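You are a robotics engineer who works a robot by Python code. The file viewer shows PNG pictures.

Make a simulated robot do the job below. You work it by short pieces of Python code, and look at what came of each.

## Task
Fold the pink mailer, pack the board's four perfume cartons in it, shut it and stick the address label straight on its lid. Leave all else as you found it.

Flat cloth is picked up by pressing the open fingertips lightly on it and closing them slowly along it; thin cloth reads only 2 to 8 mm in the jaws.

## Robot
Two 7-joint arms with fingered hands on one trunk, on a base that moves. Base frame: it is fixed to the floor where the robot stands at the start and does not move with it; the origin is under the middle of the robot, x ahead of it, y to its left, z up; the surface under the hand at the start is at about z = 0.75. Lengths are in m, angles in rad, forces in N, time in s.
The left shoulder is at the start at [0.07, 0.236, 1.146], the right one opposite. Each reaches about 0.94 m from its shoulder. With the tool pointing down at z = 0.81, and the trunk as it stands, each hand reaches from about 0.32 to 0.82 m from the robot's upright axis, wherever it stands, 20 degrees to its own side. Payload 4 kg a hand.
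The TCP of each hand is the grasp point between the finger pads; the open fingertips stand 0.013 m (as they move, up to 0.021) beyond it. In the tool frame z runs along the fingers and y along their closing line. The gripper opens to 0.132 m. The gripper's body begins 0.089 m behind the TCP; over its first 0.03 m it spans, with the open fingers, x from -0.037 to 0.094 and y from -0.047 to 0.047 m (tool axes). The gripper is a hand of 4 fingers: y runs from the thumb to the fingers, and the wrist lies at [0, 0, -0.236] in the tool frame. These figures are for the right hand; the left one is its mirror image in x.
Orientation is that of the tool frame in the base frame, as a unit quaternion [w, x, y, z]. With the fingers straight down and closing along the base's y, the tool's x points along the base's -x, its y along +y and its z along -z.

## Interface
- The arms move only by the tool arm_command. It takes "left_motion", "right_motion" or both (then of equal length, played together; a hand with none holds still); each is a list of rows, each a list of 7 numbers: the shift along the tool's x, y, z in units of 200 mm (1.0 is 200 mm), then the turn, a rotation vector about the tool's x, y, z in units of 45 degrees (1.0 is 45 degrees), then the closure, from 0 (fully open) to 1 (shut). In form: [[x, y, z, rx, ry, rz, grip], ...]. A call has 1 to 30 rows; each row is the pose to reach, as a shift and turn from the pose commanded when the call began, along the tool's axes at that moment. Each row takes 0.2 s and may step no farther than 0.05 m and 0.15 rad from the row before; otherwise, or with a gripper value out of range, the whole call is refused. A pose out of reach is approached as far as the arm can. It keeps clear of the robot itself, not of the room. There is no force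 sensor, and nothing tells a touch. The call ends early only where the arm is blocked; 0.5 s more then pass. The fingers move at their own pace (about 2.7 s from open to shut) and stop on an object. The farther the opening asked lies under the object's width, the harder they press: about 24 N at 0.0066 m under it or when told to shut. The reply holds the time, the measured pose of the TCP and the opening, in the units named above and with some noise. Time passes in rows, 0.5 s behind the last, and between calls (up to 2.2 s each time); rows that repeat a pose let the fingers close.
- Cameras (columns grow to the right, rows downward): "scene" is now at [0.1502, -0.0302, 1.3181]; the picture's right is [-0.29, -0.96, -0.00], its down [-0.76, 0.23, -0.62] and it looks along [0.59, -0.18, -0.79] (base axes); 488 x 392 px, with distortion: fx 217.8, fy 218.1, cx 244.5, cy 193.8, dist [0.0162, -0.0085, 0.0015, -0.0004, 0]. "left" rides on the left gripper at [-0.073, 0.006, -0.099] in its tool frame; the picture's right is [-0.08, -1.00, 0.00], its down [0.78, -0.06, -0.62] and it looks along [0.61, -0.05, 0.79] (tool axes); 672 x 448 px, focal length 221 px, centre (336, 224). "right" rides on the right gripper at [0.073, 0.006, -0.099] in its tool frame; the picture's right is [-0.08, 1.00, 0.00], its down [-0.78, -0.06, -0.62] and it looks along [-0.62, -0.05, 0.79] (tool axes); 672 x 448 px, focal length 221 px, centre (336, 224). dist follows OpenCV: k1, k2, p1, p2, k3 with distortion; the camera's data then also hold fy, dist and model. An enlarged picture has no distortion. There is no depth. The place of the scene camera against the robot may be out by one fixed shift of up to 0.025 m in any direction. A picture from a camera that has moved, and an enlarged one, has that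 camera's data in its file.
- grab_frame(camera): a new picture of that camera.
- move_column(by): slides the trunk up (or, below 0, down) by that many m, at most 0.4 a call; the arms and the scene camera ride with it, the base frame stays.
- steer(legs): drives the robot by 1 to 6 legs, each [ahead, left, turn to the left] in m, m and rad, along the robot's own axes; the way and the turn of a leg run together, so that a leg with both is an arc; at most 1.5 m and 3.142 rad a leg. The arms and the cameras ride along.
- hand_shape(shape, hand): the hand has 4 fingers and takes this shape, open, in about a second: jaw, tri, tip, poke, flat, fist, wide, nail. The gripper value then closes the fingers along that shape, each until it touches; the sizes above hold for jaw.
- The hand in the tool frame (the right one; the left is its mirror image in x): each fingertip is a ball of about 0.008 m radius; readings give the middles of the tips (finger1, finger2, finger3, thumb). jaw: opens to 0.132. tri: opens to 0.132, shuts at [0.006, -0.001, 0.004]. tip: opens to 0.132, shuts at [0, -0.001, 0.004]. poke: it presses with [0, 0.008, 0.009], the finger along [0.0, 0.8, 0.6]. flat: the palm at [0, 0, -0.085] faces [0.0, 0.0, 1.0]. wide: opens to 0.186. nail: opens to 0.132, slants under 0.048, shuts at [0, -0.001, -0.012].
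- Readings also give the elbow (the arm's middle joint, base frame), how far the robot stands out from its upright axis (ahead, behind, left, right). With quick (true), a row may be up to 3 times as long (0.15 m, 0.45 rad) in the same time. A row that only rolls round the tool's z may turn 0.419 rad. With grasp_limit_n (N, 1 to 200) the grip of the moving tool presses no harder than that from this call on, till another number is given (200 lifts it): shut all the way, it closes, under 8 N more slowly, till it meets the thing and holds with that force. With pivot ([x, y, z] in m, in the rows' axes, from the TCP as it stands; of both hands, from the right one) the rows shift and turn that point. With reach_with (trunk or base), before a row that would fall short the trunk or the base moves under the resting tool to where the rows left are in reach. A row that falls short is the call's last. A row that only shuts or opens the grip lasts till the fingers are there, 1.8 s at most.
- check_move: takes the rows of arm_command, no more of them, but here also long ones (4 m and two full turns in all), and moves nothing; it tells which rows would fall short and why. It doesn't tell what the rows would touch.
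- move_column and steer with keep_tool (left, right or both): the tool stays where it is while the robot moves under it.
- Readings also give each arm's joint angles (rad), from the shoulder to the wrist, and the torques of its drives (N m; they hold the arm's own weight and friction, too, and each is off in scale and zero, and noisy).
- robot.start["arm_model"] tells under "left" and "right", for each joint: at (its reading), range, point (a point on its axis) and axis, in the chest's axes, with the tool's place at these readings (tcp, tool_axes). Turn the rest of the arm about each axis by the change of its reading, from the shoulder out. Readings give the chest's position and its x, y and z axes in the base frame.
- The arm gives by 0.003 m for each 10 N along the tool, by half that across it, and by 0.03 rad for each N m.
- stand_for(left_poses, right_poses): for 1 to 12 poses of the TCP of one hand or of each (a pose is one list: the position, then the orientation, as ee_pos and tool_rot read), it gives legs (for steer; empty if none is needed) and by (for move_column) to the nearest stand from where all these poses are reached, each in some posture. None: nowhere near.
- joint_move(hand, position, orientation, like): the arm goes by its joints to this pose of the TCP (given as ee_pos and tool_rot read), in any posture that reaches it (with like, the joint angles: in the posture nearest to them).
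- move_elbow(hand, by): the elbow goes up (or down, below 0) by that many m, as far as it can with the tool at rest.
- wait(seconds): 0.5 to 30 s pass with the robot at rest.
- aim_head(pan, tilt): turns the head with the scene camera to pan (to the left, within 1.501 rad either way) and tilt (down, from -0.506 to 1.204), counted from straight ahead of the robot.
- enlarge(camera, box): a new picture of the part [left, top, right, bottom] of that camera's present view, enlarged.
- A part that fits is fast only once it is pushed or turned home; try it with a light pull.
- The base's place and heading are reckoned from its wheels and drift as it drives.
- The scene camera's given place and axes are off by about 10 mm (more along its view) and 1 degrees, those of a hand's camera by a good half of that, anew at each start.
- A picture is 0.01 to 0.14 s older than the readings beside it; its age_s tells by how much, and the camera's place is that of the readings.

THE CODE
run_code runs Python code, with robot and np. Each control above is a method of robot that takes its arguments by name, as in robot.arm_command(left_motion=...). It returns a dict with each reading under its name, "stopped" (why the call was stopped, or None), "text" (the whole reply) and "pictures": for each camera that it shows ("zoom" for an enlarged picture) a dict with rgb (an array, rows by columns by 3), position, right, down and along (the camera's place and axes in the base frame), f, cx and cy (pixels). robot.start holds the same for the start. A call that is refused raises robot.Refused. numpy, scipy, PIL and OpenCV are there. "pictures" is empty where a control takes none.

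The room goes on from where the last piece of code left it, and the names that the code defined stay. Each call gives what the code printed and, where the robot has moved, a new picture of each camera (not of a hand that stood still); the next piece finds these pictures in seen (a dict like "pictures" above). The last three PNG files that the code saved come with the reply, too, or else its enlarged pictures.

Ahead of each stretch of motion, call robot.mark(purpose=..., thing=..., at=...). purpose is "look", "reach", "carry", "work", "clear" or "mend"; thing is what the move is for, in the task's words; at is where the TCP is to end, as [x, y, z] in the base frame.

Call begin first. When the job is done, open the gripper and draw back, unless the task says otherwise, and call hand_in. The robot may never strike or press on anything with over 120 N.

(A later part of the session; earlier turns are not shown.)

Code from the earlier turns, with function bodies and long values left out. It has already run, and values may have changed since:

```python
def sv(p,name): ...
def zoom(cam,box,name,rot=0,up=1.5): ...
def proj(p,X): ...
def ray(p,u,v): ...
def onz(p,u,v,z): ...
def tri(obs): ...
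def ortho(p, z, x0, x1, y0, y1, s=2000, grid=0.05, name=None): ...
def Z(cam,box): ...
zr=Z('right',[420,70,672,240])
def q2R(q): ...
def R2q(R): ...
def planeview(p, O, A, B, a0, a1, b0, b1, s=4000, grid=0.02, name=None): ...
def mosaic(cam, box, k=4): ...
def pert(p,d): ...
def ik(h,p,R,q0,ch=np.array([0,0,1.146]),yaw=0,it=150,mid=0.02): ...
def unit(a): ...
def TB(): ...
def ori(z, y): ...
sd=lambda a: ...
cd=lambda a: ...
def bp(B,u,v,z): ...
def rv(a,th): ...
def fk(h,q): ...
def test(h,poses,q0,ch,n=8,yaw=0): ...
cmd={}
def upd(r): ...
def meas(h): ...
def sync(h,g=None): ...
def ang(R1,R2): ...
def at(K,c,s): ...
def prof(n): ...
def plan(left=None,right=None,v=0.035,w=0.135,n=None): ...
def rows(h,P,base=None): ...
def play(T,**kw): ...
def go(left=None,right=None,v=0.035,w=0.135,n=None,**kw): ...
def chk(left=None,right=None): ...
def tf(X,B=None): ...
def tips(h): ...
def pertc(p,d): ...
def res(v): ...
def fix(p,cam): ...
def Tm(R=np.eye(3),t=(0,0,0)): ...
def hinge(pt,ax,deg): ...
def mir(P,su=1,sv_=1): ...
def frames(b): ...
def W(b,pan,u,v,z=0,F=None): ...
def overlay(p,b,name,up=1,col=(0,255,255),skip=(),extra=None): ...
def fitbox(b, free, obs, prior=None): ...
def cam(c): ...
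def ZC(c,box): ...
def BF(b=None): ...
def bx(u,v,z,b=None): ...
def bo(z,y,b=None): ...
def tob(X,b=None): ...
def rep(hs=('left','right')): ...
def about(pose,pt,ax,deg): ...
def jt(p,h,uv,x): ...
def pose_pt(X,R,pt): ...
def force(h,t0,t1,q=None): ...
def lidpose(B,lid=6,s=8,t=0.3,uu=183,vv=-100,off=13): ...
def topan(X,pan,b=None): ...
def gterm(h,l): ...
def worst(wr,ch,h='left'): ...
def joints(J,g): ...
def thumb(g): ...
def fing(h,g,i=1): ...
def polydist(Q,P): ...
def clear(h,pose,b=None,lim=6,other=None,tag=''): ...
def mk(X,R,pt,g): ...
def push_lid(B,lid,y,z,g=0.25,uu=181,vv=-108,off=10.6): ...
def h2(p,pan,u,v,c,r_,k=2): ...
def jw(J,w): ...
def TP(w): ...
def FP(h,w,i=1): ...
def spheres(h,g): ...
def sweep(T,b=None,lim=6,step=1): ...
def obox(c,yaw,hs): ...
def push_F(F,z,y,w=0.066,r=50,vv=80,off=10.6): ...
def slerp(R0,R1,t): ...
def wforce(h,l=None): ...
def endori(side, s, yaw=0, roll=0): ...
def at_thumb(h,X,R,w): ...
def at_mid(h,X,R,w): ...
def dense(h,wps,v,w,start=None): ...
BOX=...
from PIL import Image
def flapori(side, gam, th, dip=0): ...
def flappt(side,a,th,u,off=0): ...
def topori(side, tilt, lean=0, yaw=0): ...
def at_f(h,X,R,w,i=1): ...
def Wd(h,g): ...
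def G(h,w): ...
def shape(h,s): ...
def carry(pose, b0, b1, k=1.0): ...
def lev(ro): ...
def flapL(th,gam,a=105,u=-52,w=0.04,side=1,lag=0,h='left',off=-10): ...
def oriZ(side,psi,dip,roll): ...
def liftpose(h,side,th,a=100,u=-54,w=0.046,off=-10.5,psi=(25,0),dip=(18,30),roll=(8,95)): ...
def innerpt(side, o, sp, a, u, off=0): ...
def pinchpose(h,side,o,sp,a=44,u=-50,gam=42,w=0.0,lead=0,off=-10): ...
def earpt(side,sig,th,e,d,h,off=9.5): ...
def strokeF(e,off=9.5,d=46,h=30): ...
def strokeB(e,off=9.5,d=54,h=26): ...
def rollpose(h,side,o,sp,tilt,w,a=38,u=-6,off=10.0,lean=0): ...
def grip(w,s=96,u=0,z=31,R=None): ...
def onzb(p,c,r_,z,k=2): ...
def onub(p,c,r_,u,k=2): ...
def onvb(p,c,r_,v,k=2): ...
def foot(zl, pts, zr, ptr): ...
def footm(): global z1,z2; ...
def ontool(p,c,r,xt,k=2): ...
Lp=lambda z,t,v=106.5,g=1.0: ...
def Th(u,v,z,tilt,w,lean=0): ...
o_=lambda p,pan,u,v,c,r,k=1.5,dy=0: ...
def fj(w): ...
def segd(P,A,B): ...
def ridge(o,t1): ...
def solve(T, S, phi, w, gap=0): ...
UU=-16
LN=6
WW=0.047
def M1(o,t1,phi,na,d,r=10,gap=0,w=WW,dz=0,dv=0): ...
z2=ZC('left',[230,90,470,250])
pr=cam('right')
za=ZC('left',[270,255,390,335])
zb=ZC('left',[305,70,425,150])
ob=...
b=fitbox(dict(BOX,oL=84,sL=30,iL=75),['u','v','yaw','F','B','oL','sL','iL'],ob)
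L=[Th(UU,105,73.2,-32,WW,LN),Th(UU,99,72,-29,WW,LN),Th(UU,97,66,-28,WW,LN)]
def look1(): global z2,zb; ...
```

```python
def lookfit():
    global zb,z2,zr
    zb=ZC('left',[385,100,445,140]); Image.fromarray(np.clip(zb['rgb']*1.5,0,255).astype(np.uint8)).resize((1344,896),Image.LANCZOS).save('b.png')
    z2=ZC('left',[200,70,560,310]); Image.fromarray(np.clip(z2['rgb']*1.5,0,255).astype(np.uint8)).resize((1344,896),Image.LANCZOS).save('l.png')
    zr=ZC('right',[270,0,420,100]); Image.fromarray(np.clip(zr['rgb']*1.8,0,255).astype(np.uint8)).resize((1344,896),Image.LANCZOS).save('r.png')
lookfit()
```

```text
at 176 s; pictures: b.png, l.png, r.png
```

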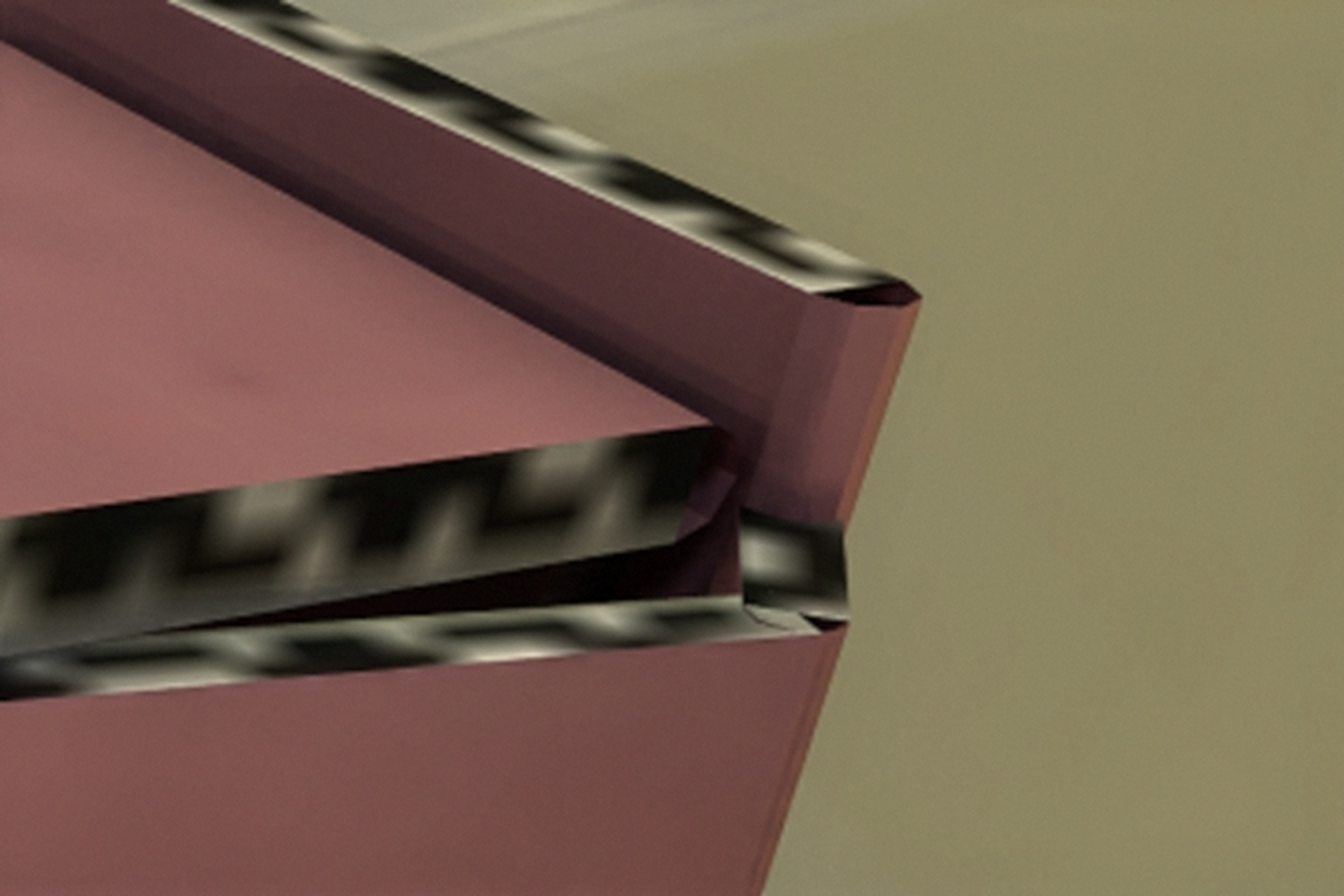

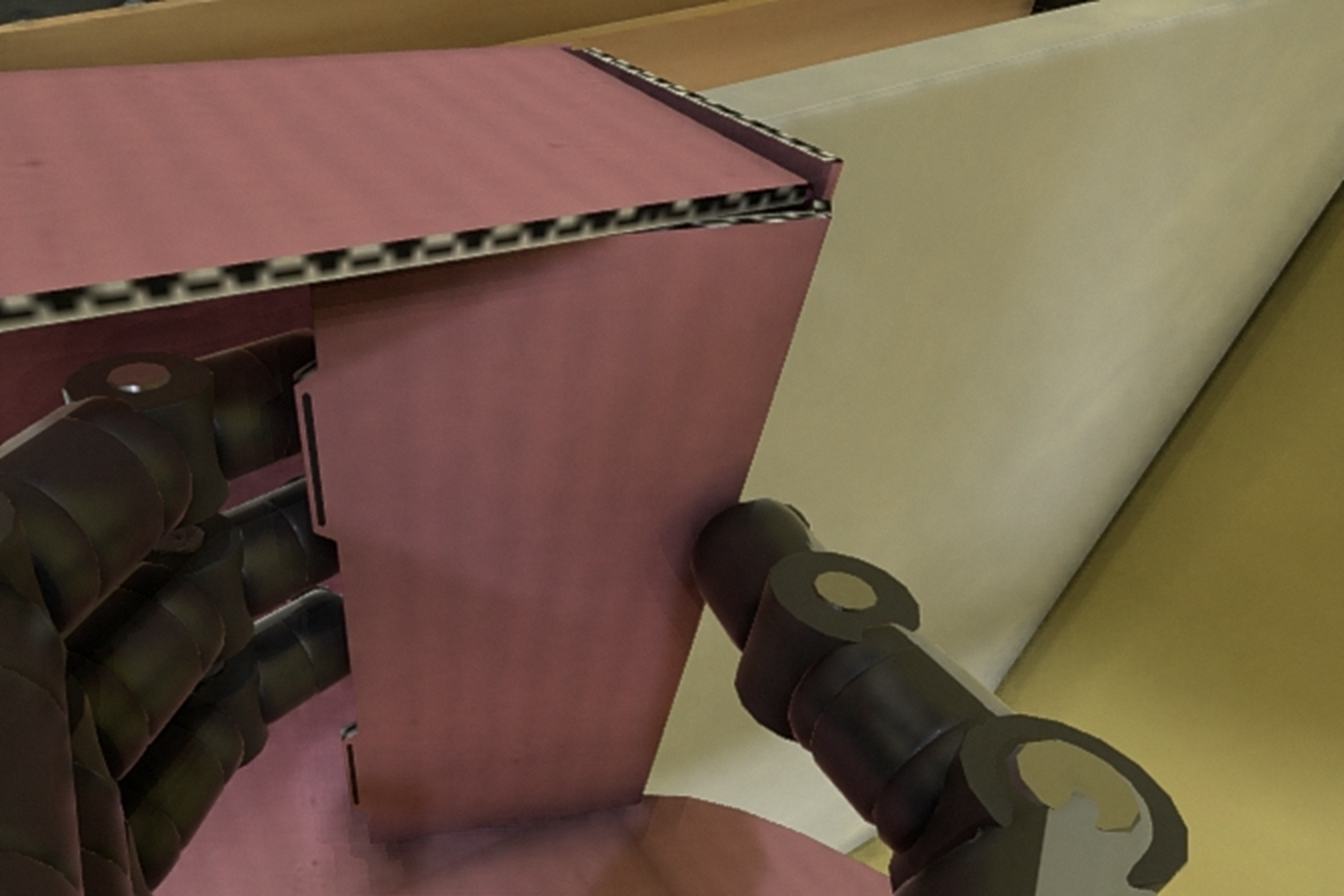

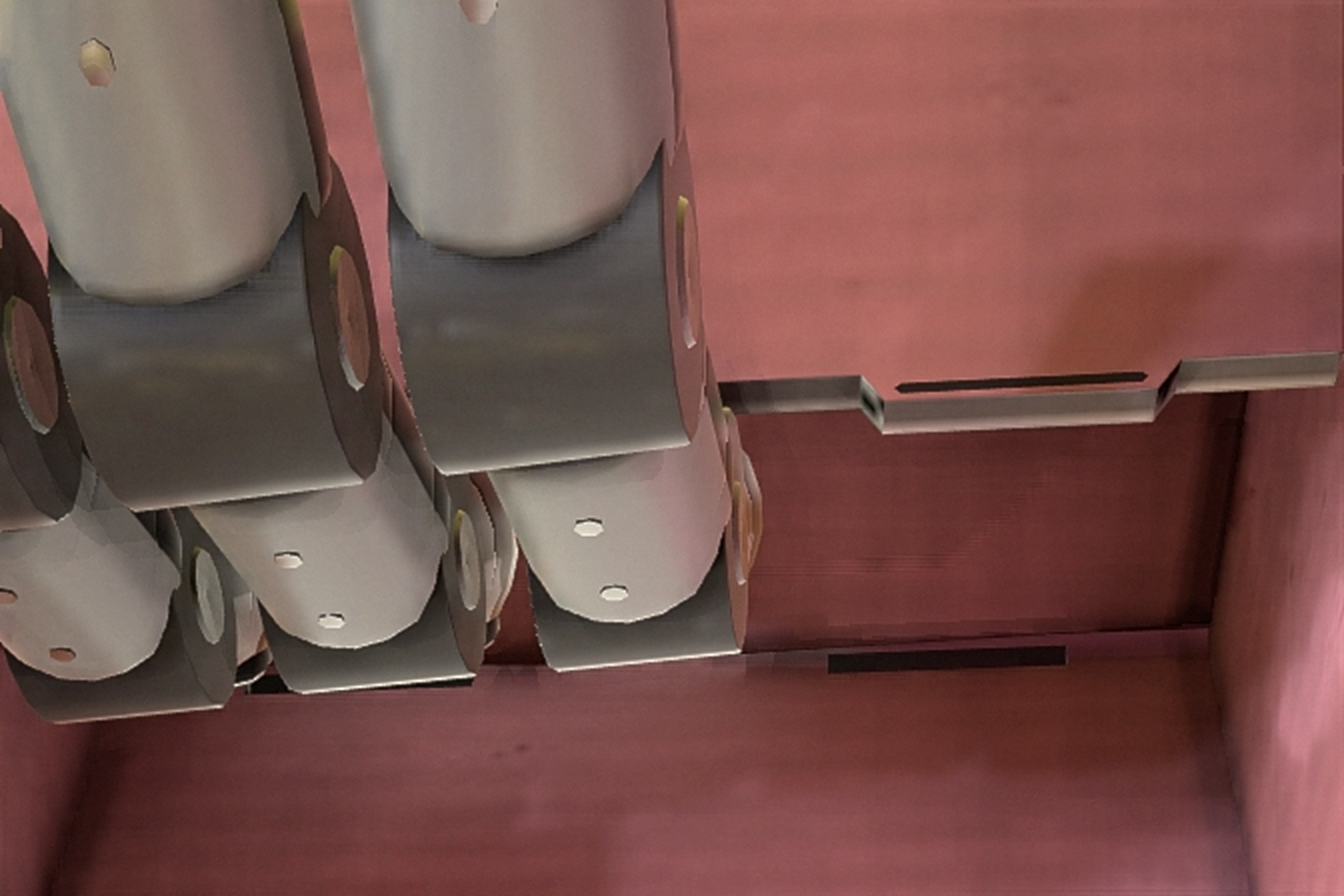

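```python
ob=[o_(zb,*x,2) for x in [('F',-132,105.3,697,485),('oL',-70.5,172.2,862,290),('sL',-66.5,172.2,792,515),('iL',-66.3,178,795,612)]]+[o_(z2,*x,2) for x in [('iL',66.3,178,640,800),('iL',63.3,239.2,372,838),('iL',-48,242.3,295,385),('iL',-25,242.3,312,532),('oL',-70.5,114,592,49)]]+[o_(zr,*x,2) for x in [('iL',63.3,239.2,1337,368),('iL',48,242.3,1156,405),('iL',25,242.3,884,417),('base',22,99.7,829,673),('base',51,99.7,1067,665)]]
b=fitbox(dict(BOX,oL=89,sL=35,iL=70),['u','v','yaw','F','oL','sL','iL'],ob)
def st(b):
    S=ridge(b['oL'],b['sL']); ph=b['oL']+b['sL']+b['iL']-180
    print('thumb',np.round(tob(tips('left')[3],b),1),'ridge',np.round(S,1),'phi %.1f'%ph,'edge',np.round(S+61.2*np.array([-cd(ph),-sd(ph)]),1),[np.round(tob(t,b),1) for t in tips('left')[:3]])
st(b)
```

```text
{'u': -166.8, 'v': -58.8, 'yaw': -5.4, 'F': 91.0, 'oL': 89.9, 'sL': 46.8, 'iL': 60.5} res [ 0.2 13.6  1.4  0.5  0.5  2.   3.6  3.6  7.2  3.9  3.1  0.8  6.1  7. ]
thumb [-13.5 104.2  73.4] ridge [103.9  68.2] phi 17.2 edge [45.4 50.1] [array([-37.6,  46.4,  36.2]), array([-14.8,  44.1,  38.2]), array([ 7.2, 42.5, 40.3])]
at 176 s; pictures: none, as the robot has not moved
```

```python
BOX.update(u=b['u'],v=b['v']+0.3,yaw=-5.7)
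WW=0.036
go(left=[Th(UU,93,69,-27,WW,LN)],n=3)
rep(); lookfit()
```

```text
left t=177.4 tcp(box) [-16.4  67.4  60.7] err [0.2 1.2 0.9] rot [ 0.45  0.02 -0.38] w 0.0485 elb [0.382 0.186 1.285] q [ 1.51  0.42 -2.32  1.87 -1.28 -0.53  1.31]
   tool [[-22.8, 28.9, 5.6], [0.2, 29.6, 5.2], [22.4, 29.6, 5.0], [-0.9, -37.2, 3.2]]
   box [[-38.6, 45.6, 40.3], [-15.8, 43.5, 42.5], [6.2, 42.2, 44.7], [-16.7, 101.9, 74.9]] tq [17.92, 1.19, 7.92, 2.71, 0.5, 0.56, 0.21]
right t=177.4 tcp(box) [   4.3 -100.5   31.2] err [ 0.2 -2.9  1.1] rot [-0.01  0.43  0.38] w 0.1294 elb [ 0.222 -0.544  1.049] q [ 0.52  0.49 -1.35  1.44 -0.3   0.22  2.03]
   tool [[22.8, 76.4, 4.5], [-0.2, 74.2, 5.2], [-23.4, 72.6, 5.6], [0.8, -80.3, 0.9]]
   box [[79.0, -81.5, 51.8], [77.8, -89.6, 30.2], [77.3, -98.0, 8.5], [-75.8, -106.1, 30.4]] tq [14.06, -0.78, 6.0, 6.39, 1.32, 0.85, -0.09]
at 177 s; pictures: scene, b.png, l.png, r.png
```

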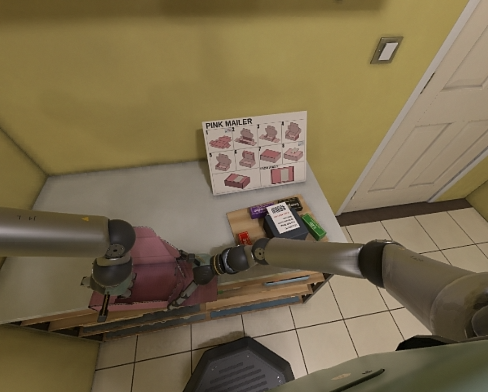

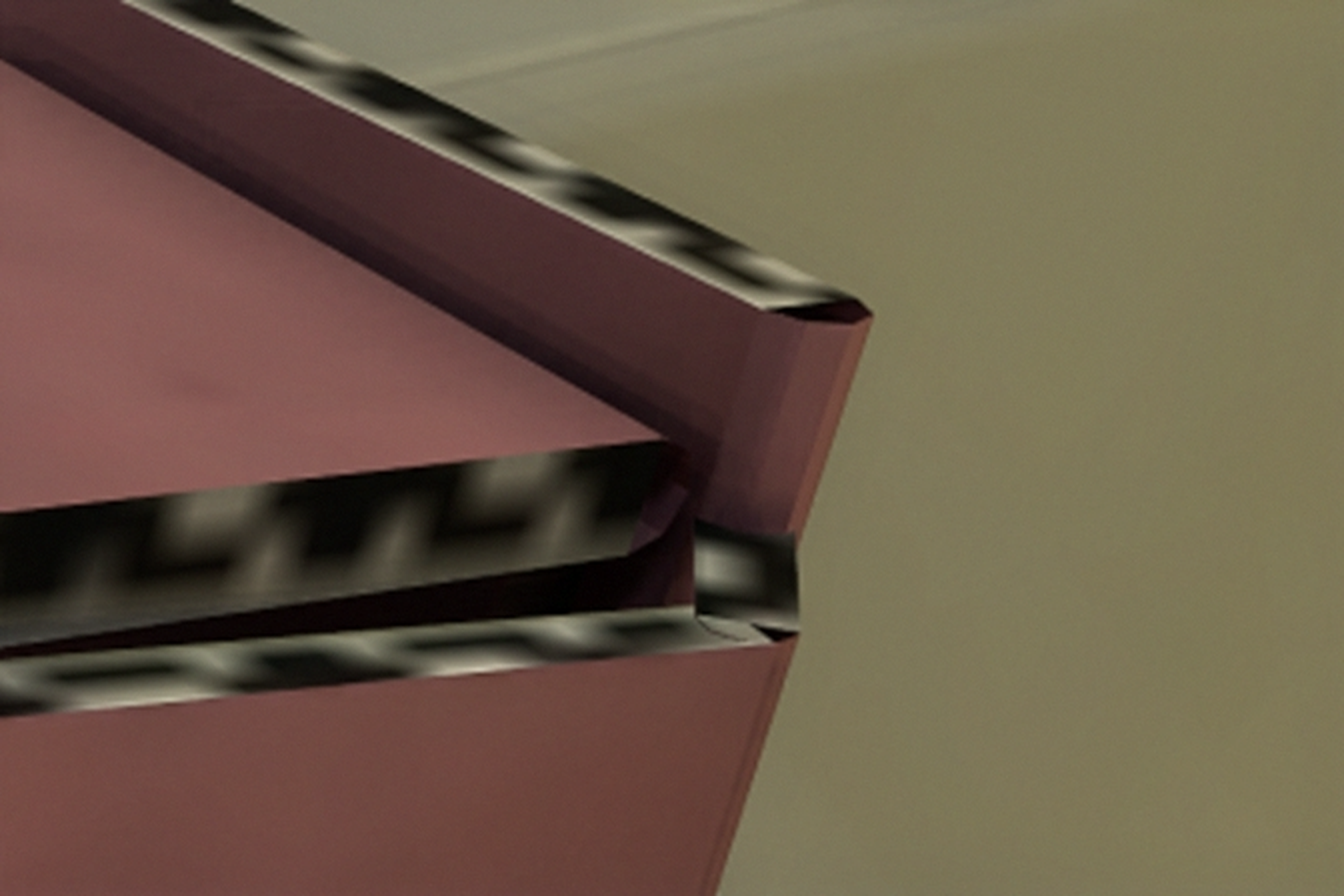

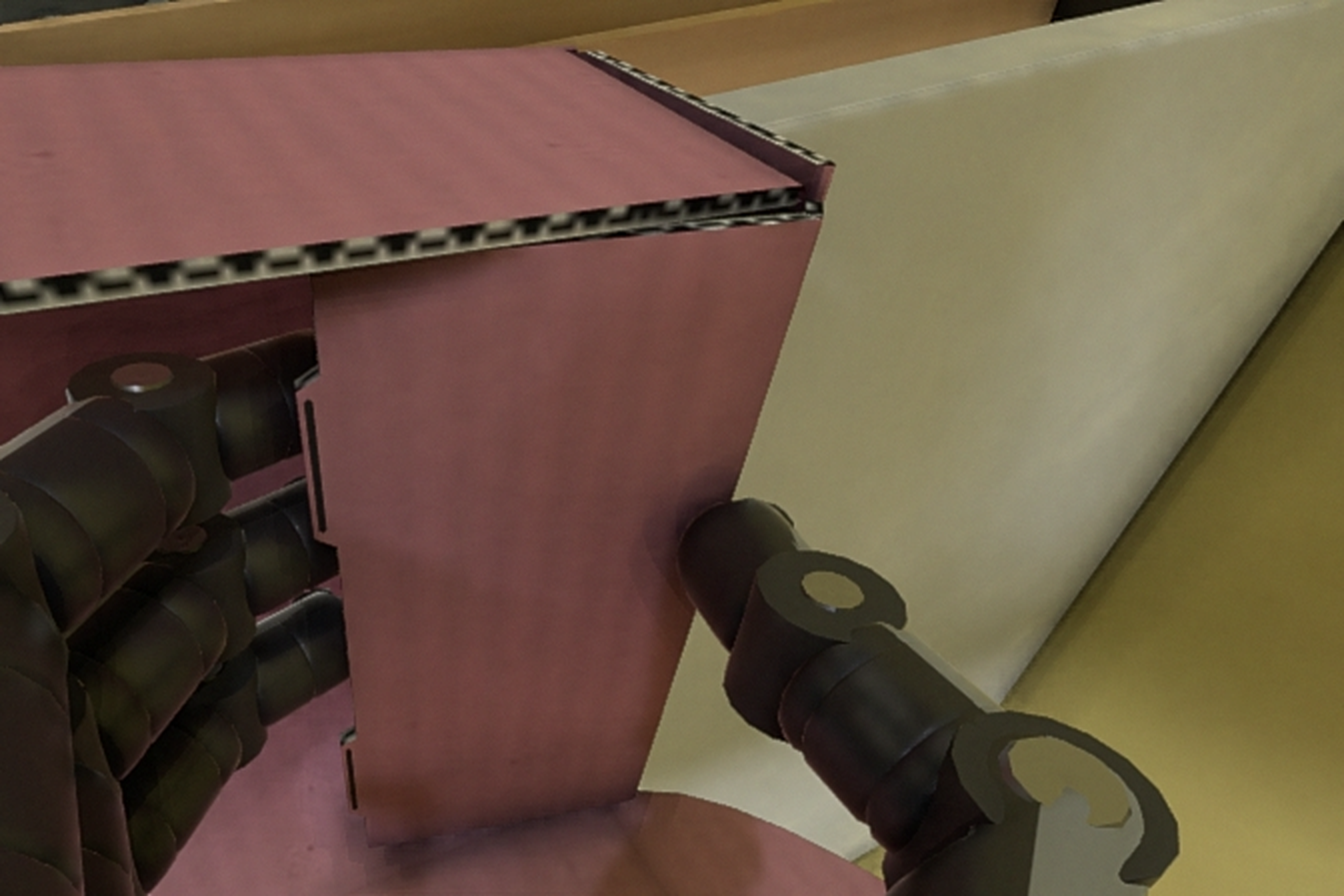

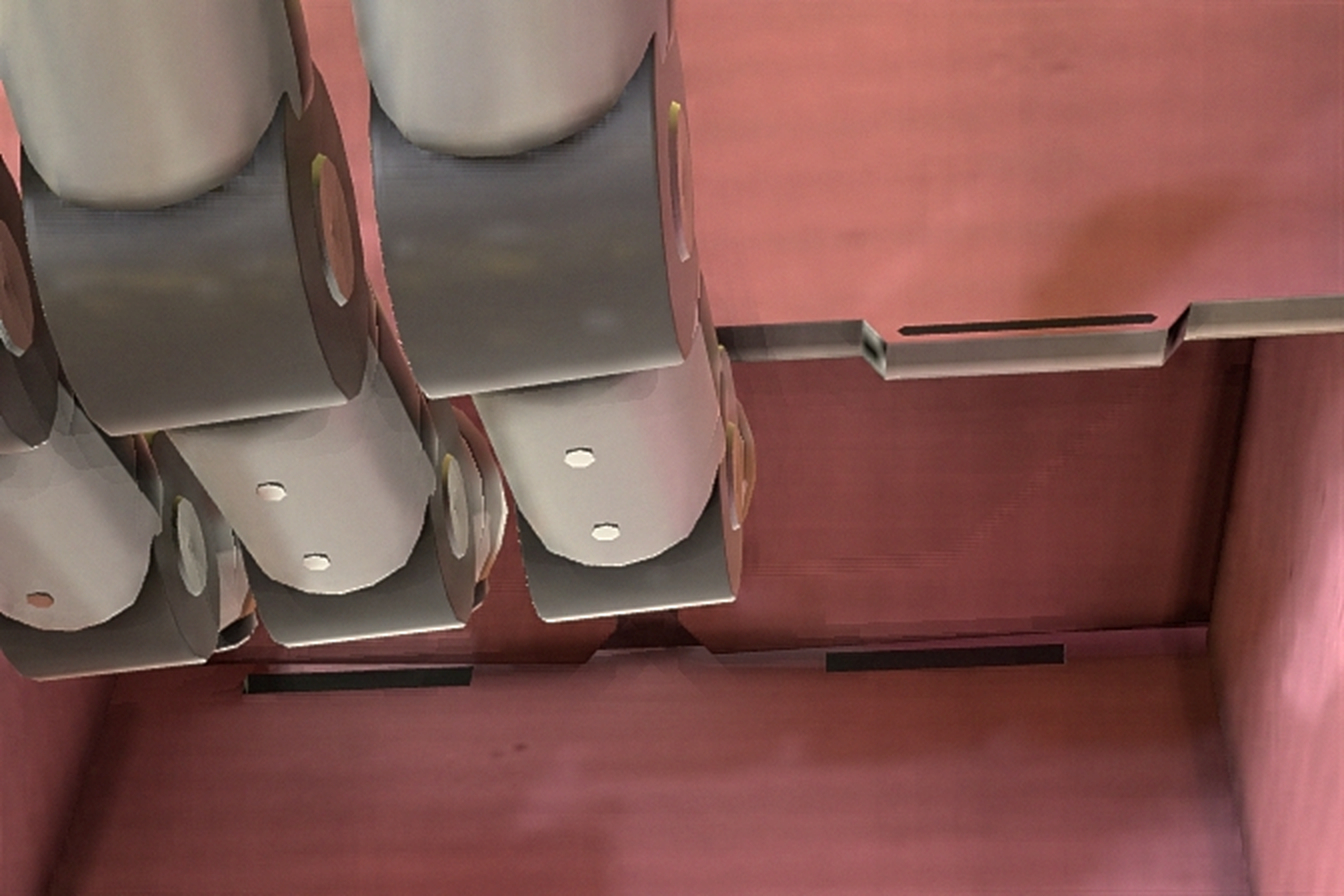

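```python
go(left=[Th(UU,90.5,59,-27,WW,LN)],n=3)
rep(); lookfit()
```

```text
left t=178.9 tcp(box) [-16.7  65.7  58.2] err [-0.1  2.   8.4] rot [ 2.07 -0.31 -0.02] w 0.0436 elb [0.384 0.173 1.276] q [ 1.49  0.39 -2.32  1.84 -1.31 -0.53  1.33]
   tool [[-23.3, 21.8, 3.9], [-0.1, 20.9, 4.7], [23.5, 22.5, 3.8], [-0.1, -36.5, 3.0]]
   box [[-39.5, 49.7, 42.0], [-16.3, 49.7, 43.9], [7.1, 46.7, 46.1], [-16.5, 99.0, 73.3]] tq [10.46, -1.1, 7.97, 3.11, 4.11, 1.31, 0.46]
right t=178.9 tcp(box) [   4.2 -100.7   31.4] err [ 0.1 -3.1  1.3] rot [-0.06  0.51  0.54] w 0.1324 elb [ 0.219 -0.542  1.048] q [ 0.52  0.49 -1.35  1.44 -0.31  0.22  2.03]
   tool [[23.1, 75.2, 3.2], [-0.2, 74.2, 5.2], [-23.3, 74.2, 5.3], [0.8, -80.3, 0.9]]
   box [[77.8, -82.7, 52.6], [77.7, -89.6, 30.3], [78.8, -98.1, 8.8], [-75.9, -106.6, 30.7]] tq [13.83, -0.48, 5.91, 7.23, 1.19, 0.96, -0.16]
at 180 s; pictures: scene, left, b.png, l.png, r.png
```

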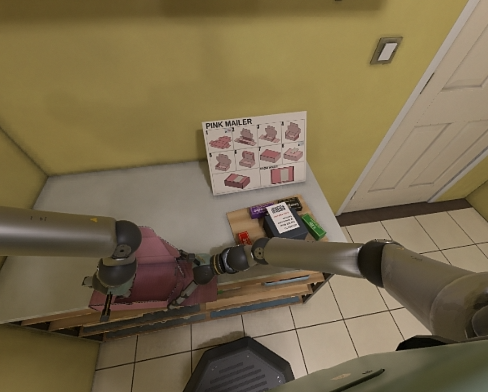

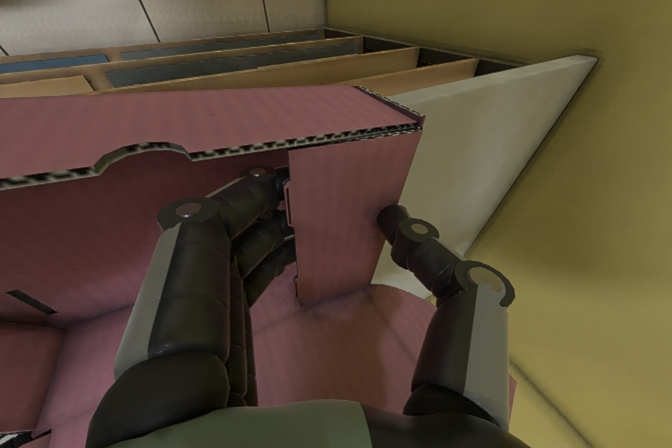

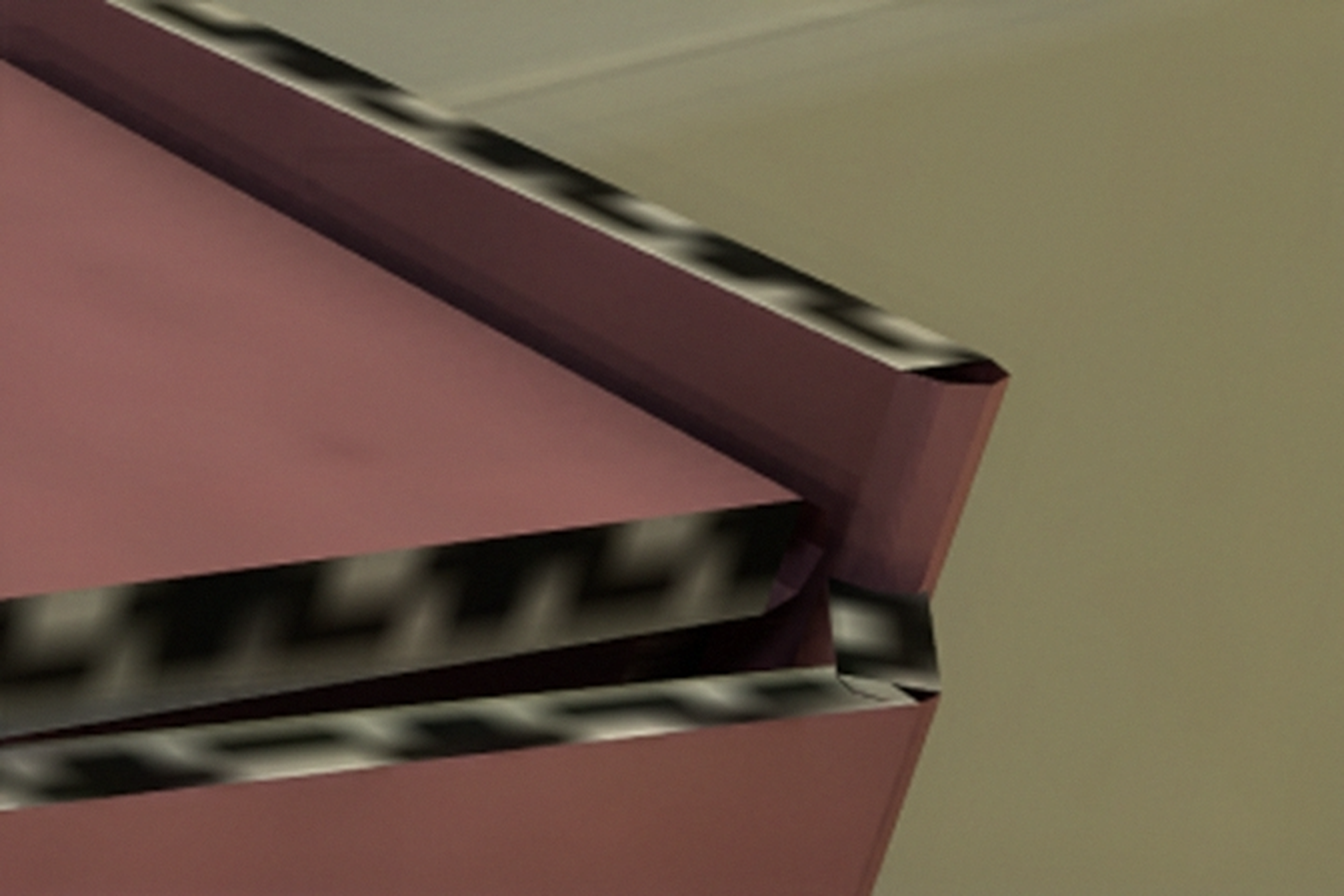

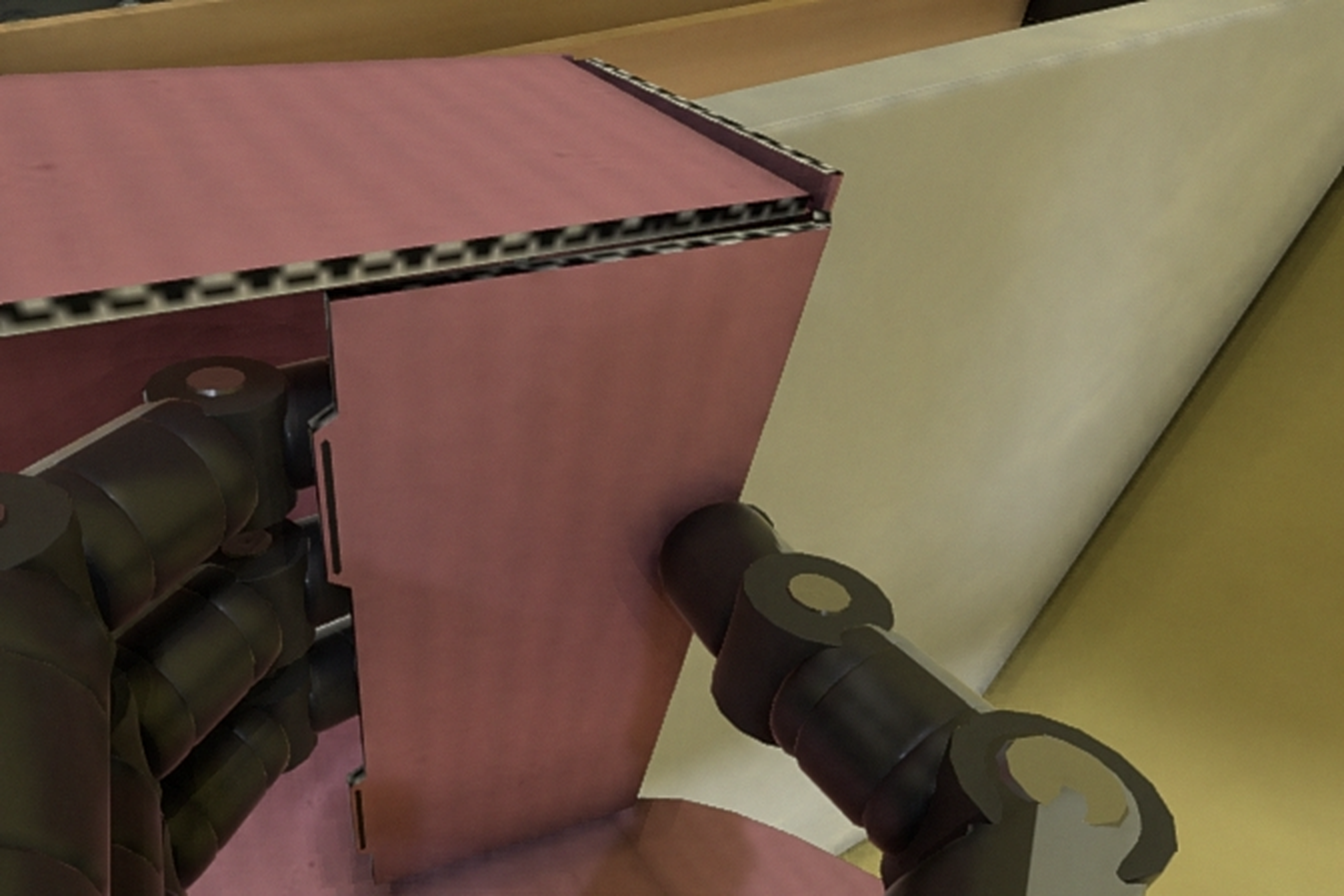

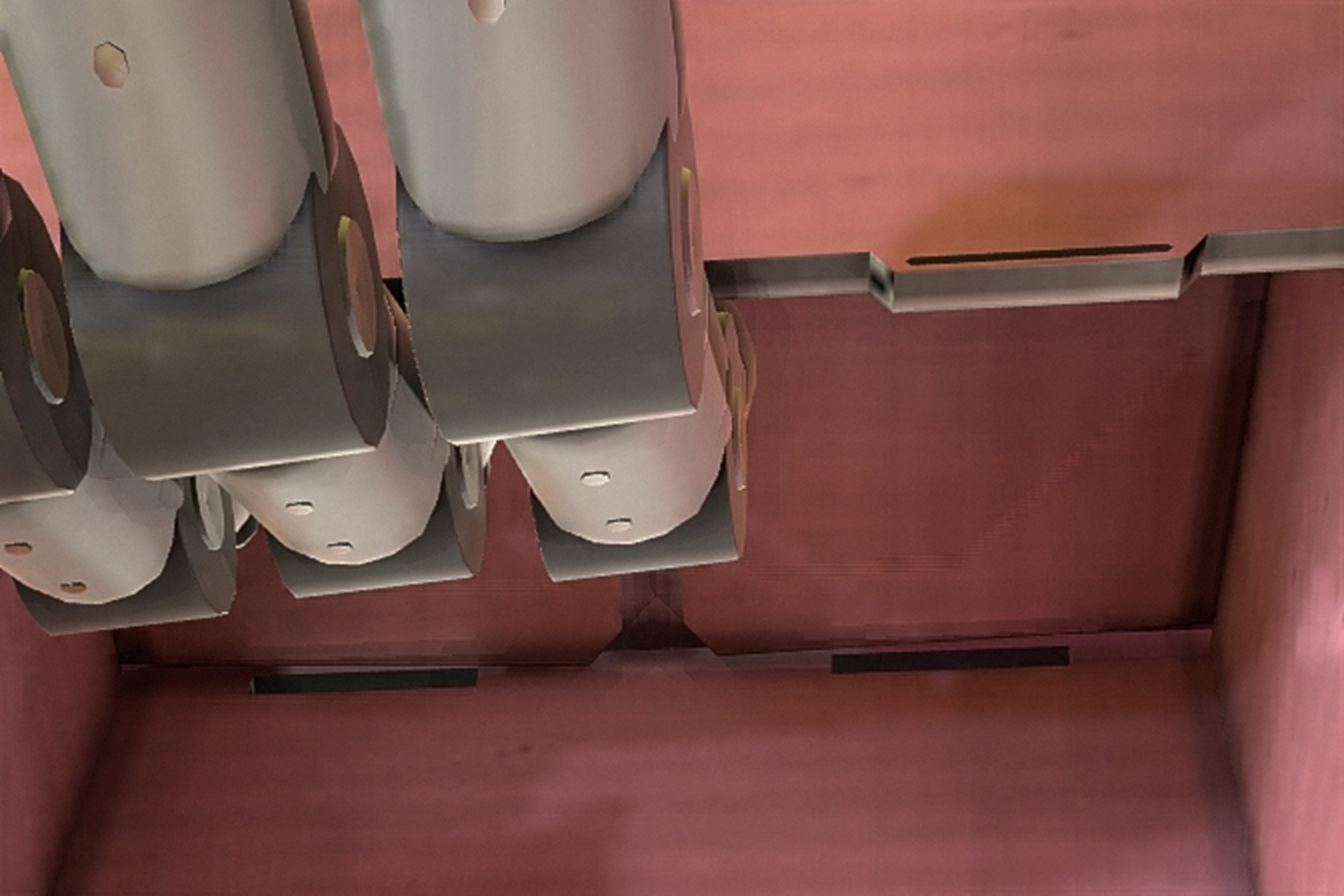

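```python
go(left=[Th(UU,89,51,-27,WW,LN)],n=3)
rep(); lookfit()
```

```text
left t=181.2 tcp(box) [-16.   65.3  56.1] err [ 0.7  3.  14.3] rot [ 3.27 -0.3  -0.08] w 0.0419 elb [0.39  0.172 1.271] q [ 1.48  0.36 -2.32  1.82 -1.33 -0.53  1.35]
   tool [[-22.5, 17.1, 2.1], [-0.4, 16.5, 1.9], [23.0, 16.4, 2.9], [0.3, -35.9, 2.0]]
   box [[-38.2, 52.8, 43.7], [-16.3, 52.1, 46.1], [7.1, 51.4, 47.4], [-15.5, 97.3, 72.5]] tq [6.02, -2.46, 7.99, 3.09, 6.93, 1.27, 0.43]
right t=181.2 tcp(box) [   3.5 -100.    32.4] err [-0.5 -2.3  2.3] rot [-0.06  0.47  0.32] w 0.1318 elb [ 0.225 -0.539  1.048] q [ 0.52  0.49 -1.35  1.43 -0.31  0.22  2.04]
   tool [[22.6, 73.8, 4.3], [-0.2, 74.2, 5.2], [-22.4, 73.0, 4.8], [0.8, -80.3, 0.9]]
   box [[75.8, -81.5, 52.8], [77.1, -89.1, 31.3], [76.9, -97.9, 10.9], [-76.6, -105.5, 31.7]] tq [12.84, -1.05, 5.42, 7.59, 1.13, 1.09, -0.17]
at 181 s; pictures: scene, b.png, l.png, r.png
```

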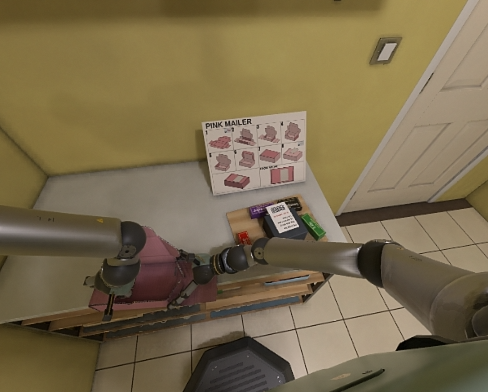

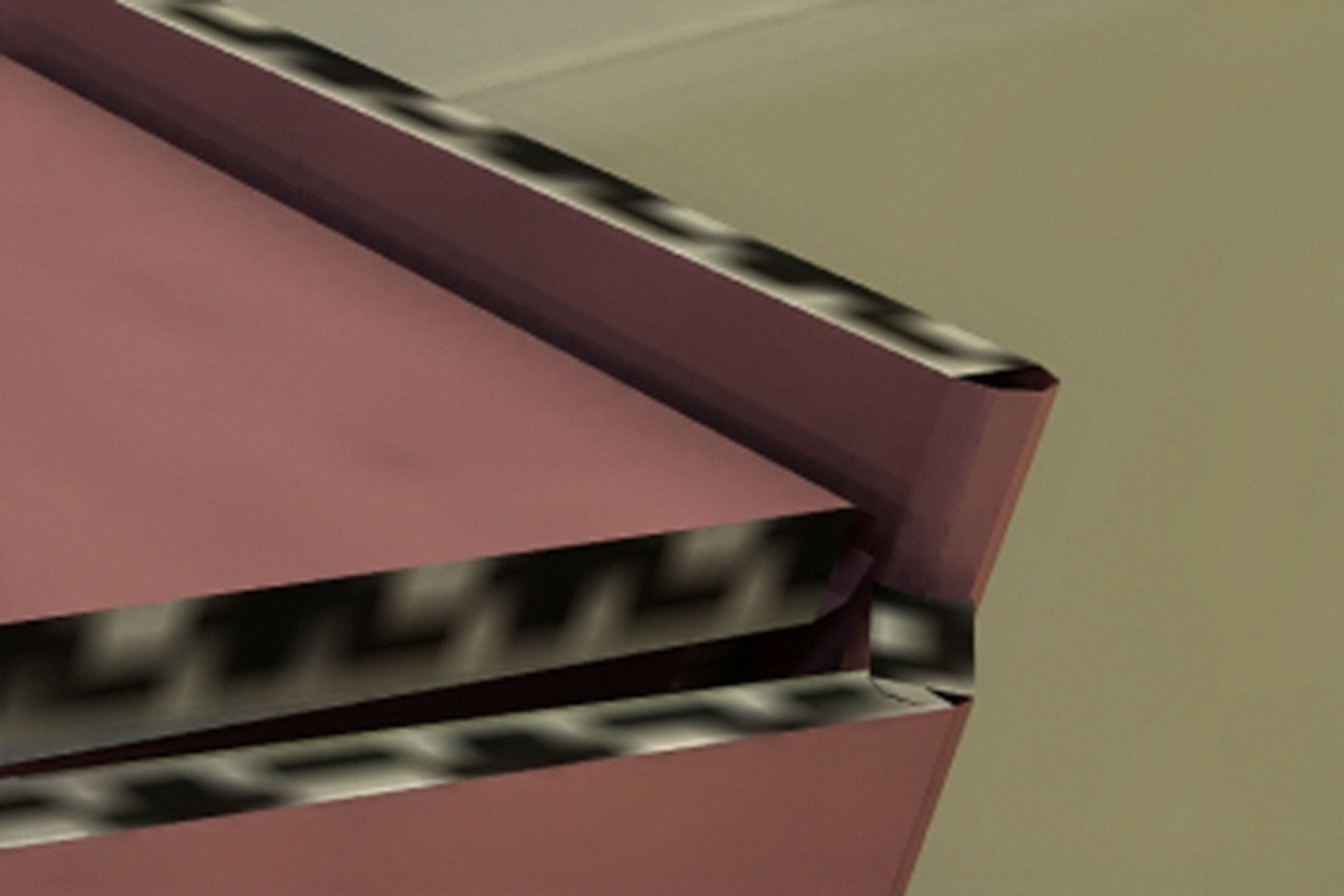

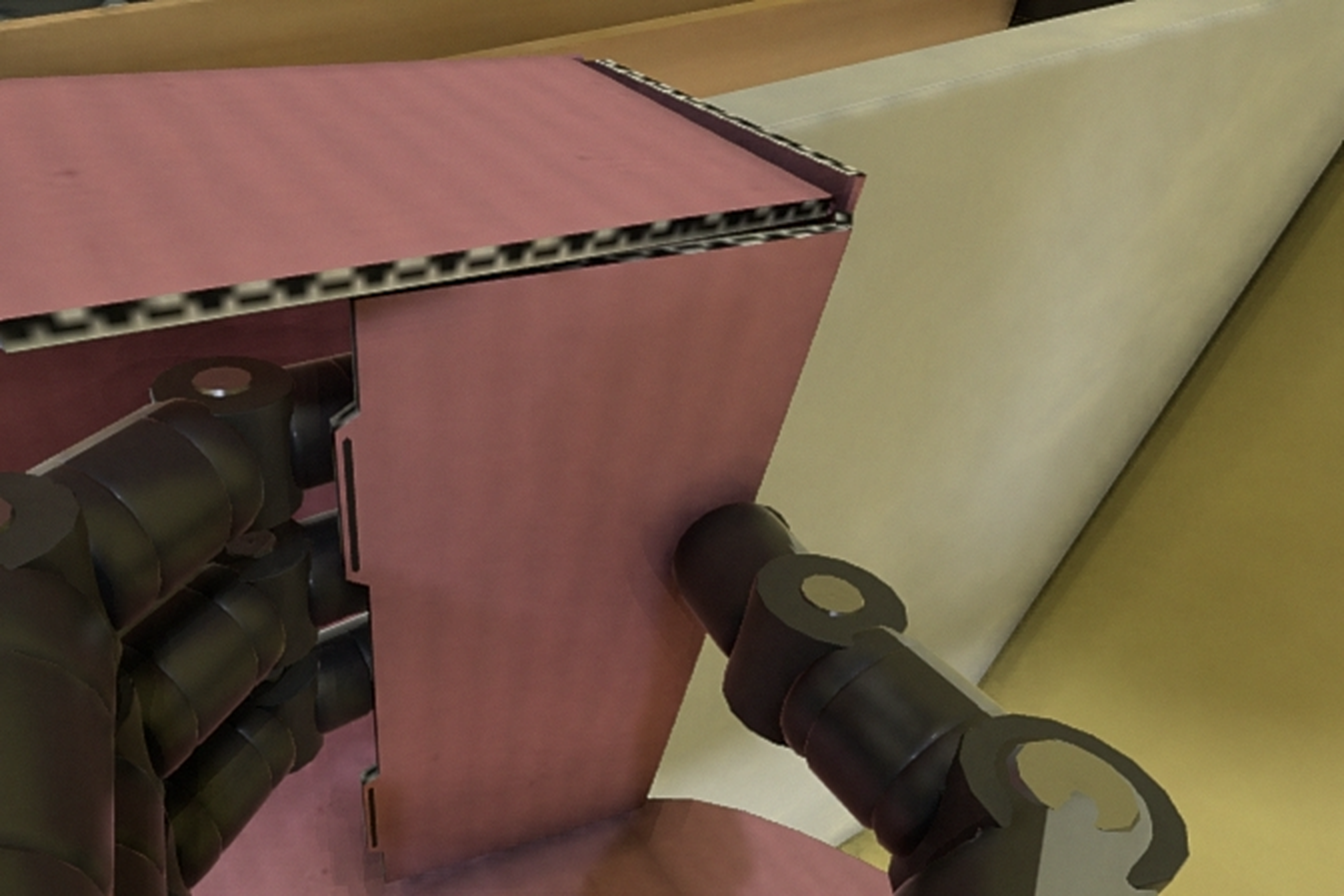

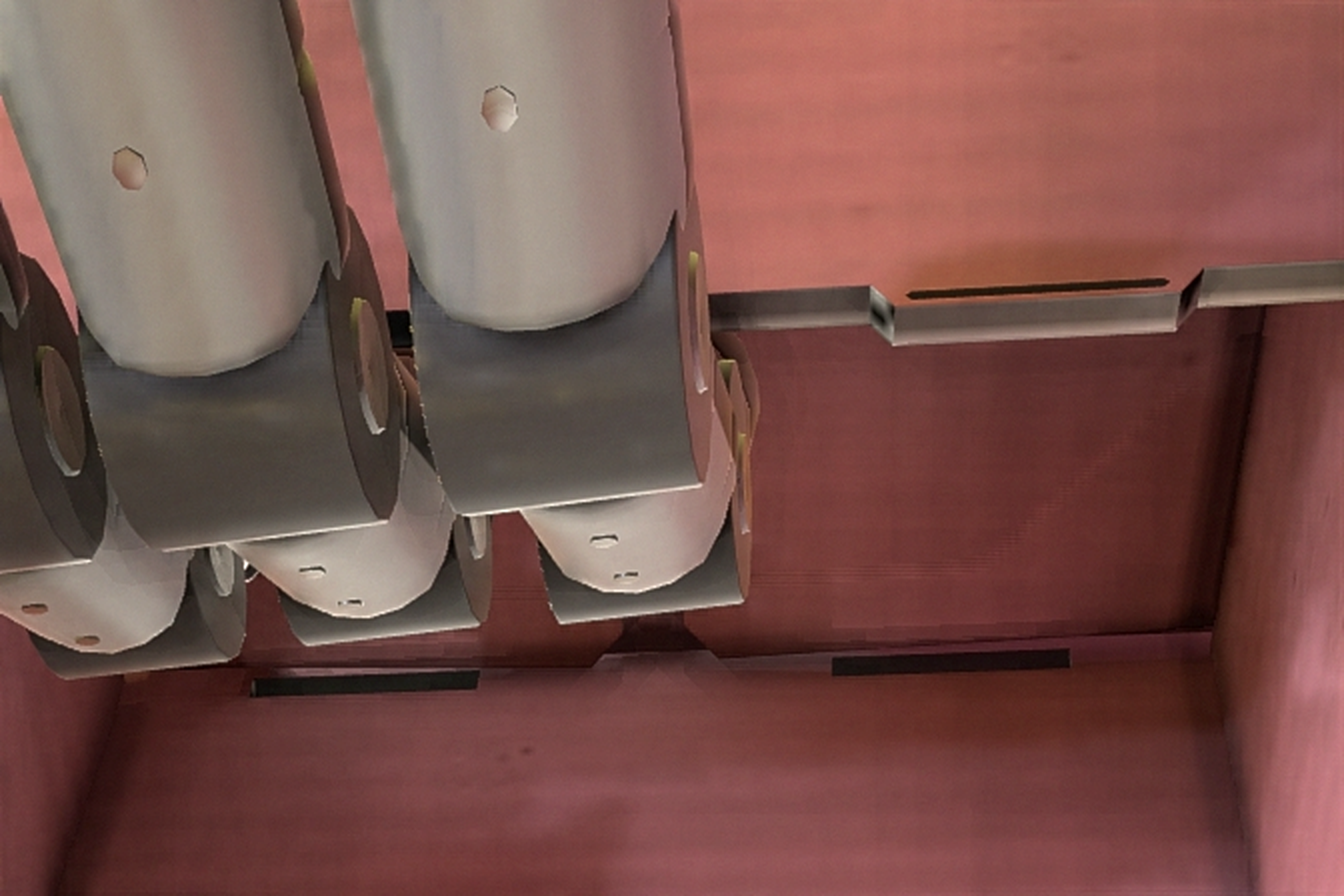

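```python
go(left=[Th(UU,86.5,44,-26,WW,LN)],n=3)
rep(); lookfit()
```

```text
left t=182.3 tcp(box) [-16.3  62.3  54.7] err [ 0.4  2.7 19.4] rot [ 4.41 -0.72 -0.27] w 0.0437 elb [0.389 0.166 1.268] q [ 1.46  0.36 -2.32  1.81 -1.33 -0.54  1.35]
   tool [[-22.5, 17.1, 2.1], [-0.4, 16.5, 1.9], [23.0, 16.4, 2.9], [0.0, -39.2, 2.2]]
   box [[-38.5, 49.9, 42.1], [-16.5, 49.1, 44.7], [6.8, 48.3, 46.1], [-16.0, 97.2, 72.7]] tq [3.28, -1.78, 7.73, 2.26, 8.7, 1.28, 0.38]
right t=182.3 tcp(box) [   3.2 -100.2   32.8] err [-0.9 -2.4  2.7] rot [0.05 0.5  0.43] w 0.1317 elb [ 0.226 -0.539  1.05 ] q [ 0.52  0.48 -1.35  1.43 -0.31  0.22  2.04]
   tool [[22.4, 75.9, 4.6], [-0.2, 74.2, 5.2], [-22.9, 73.9, 5.2], [0.8, -80.3, 0.9]]
   box [[77.4, -81.2, 52.9], [76.7, -89.1, 31.7], [77.4, -97.6, 10.6], [-76.9, -105.8, 32.1]] tq [12.81, 0.01, 5.32, 6.69, 1.06, 0.86, -0.22]
at 182 s; pictures: scene, b.png, l.png, r.png
```

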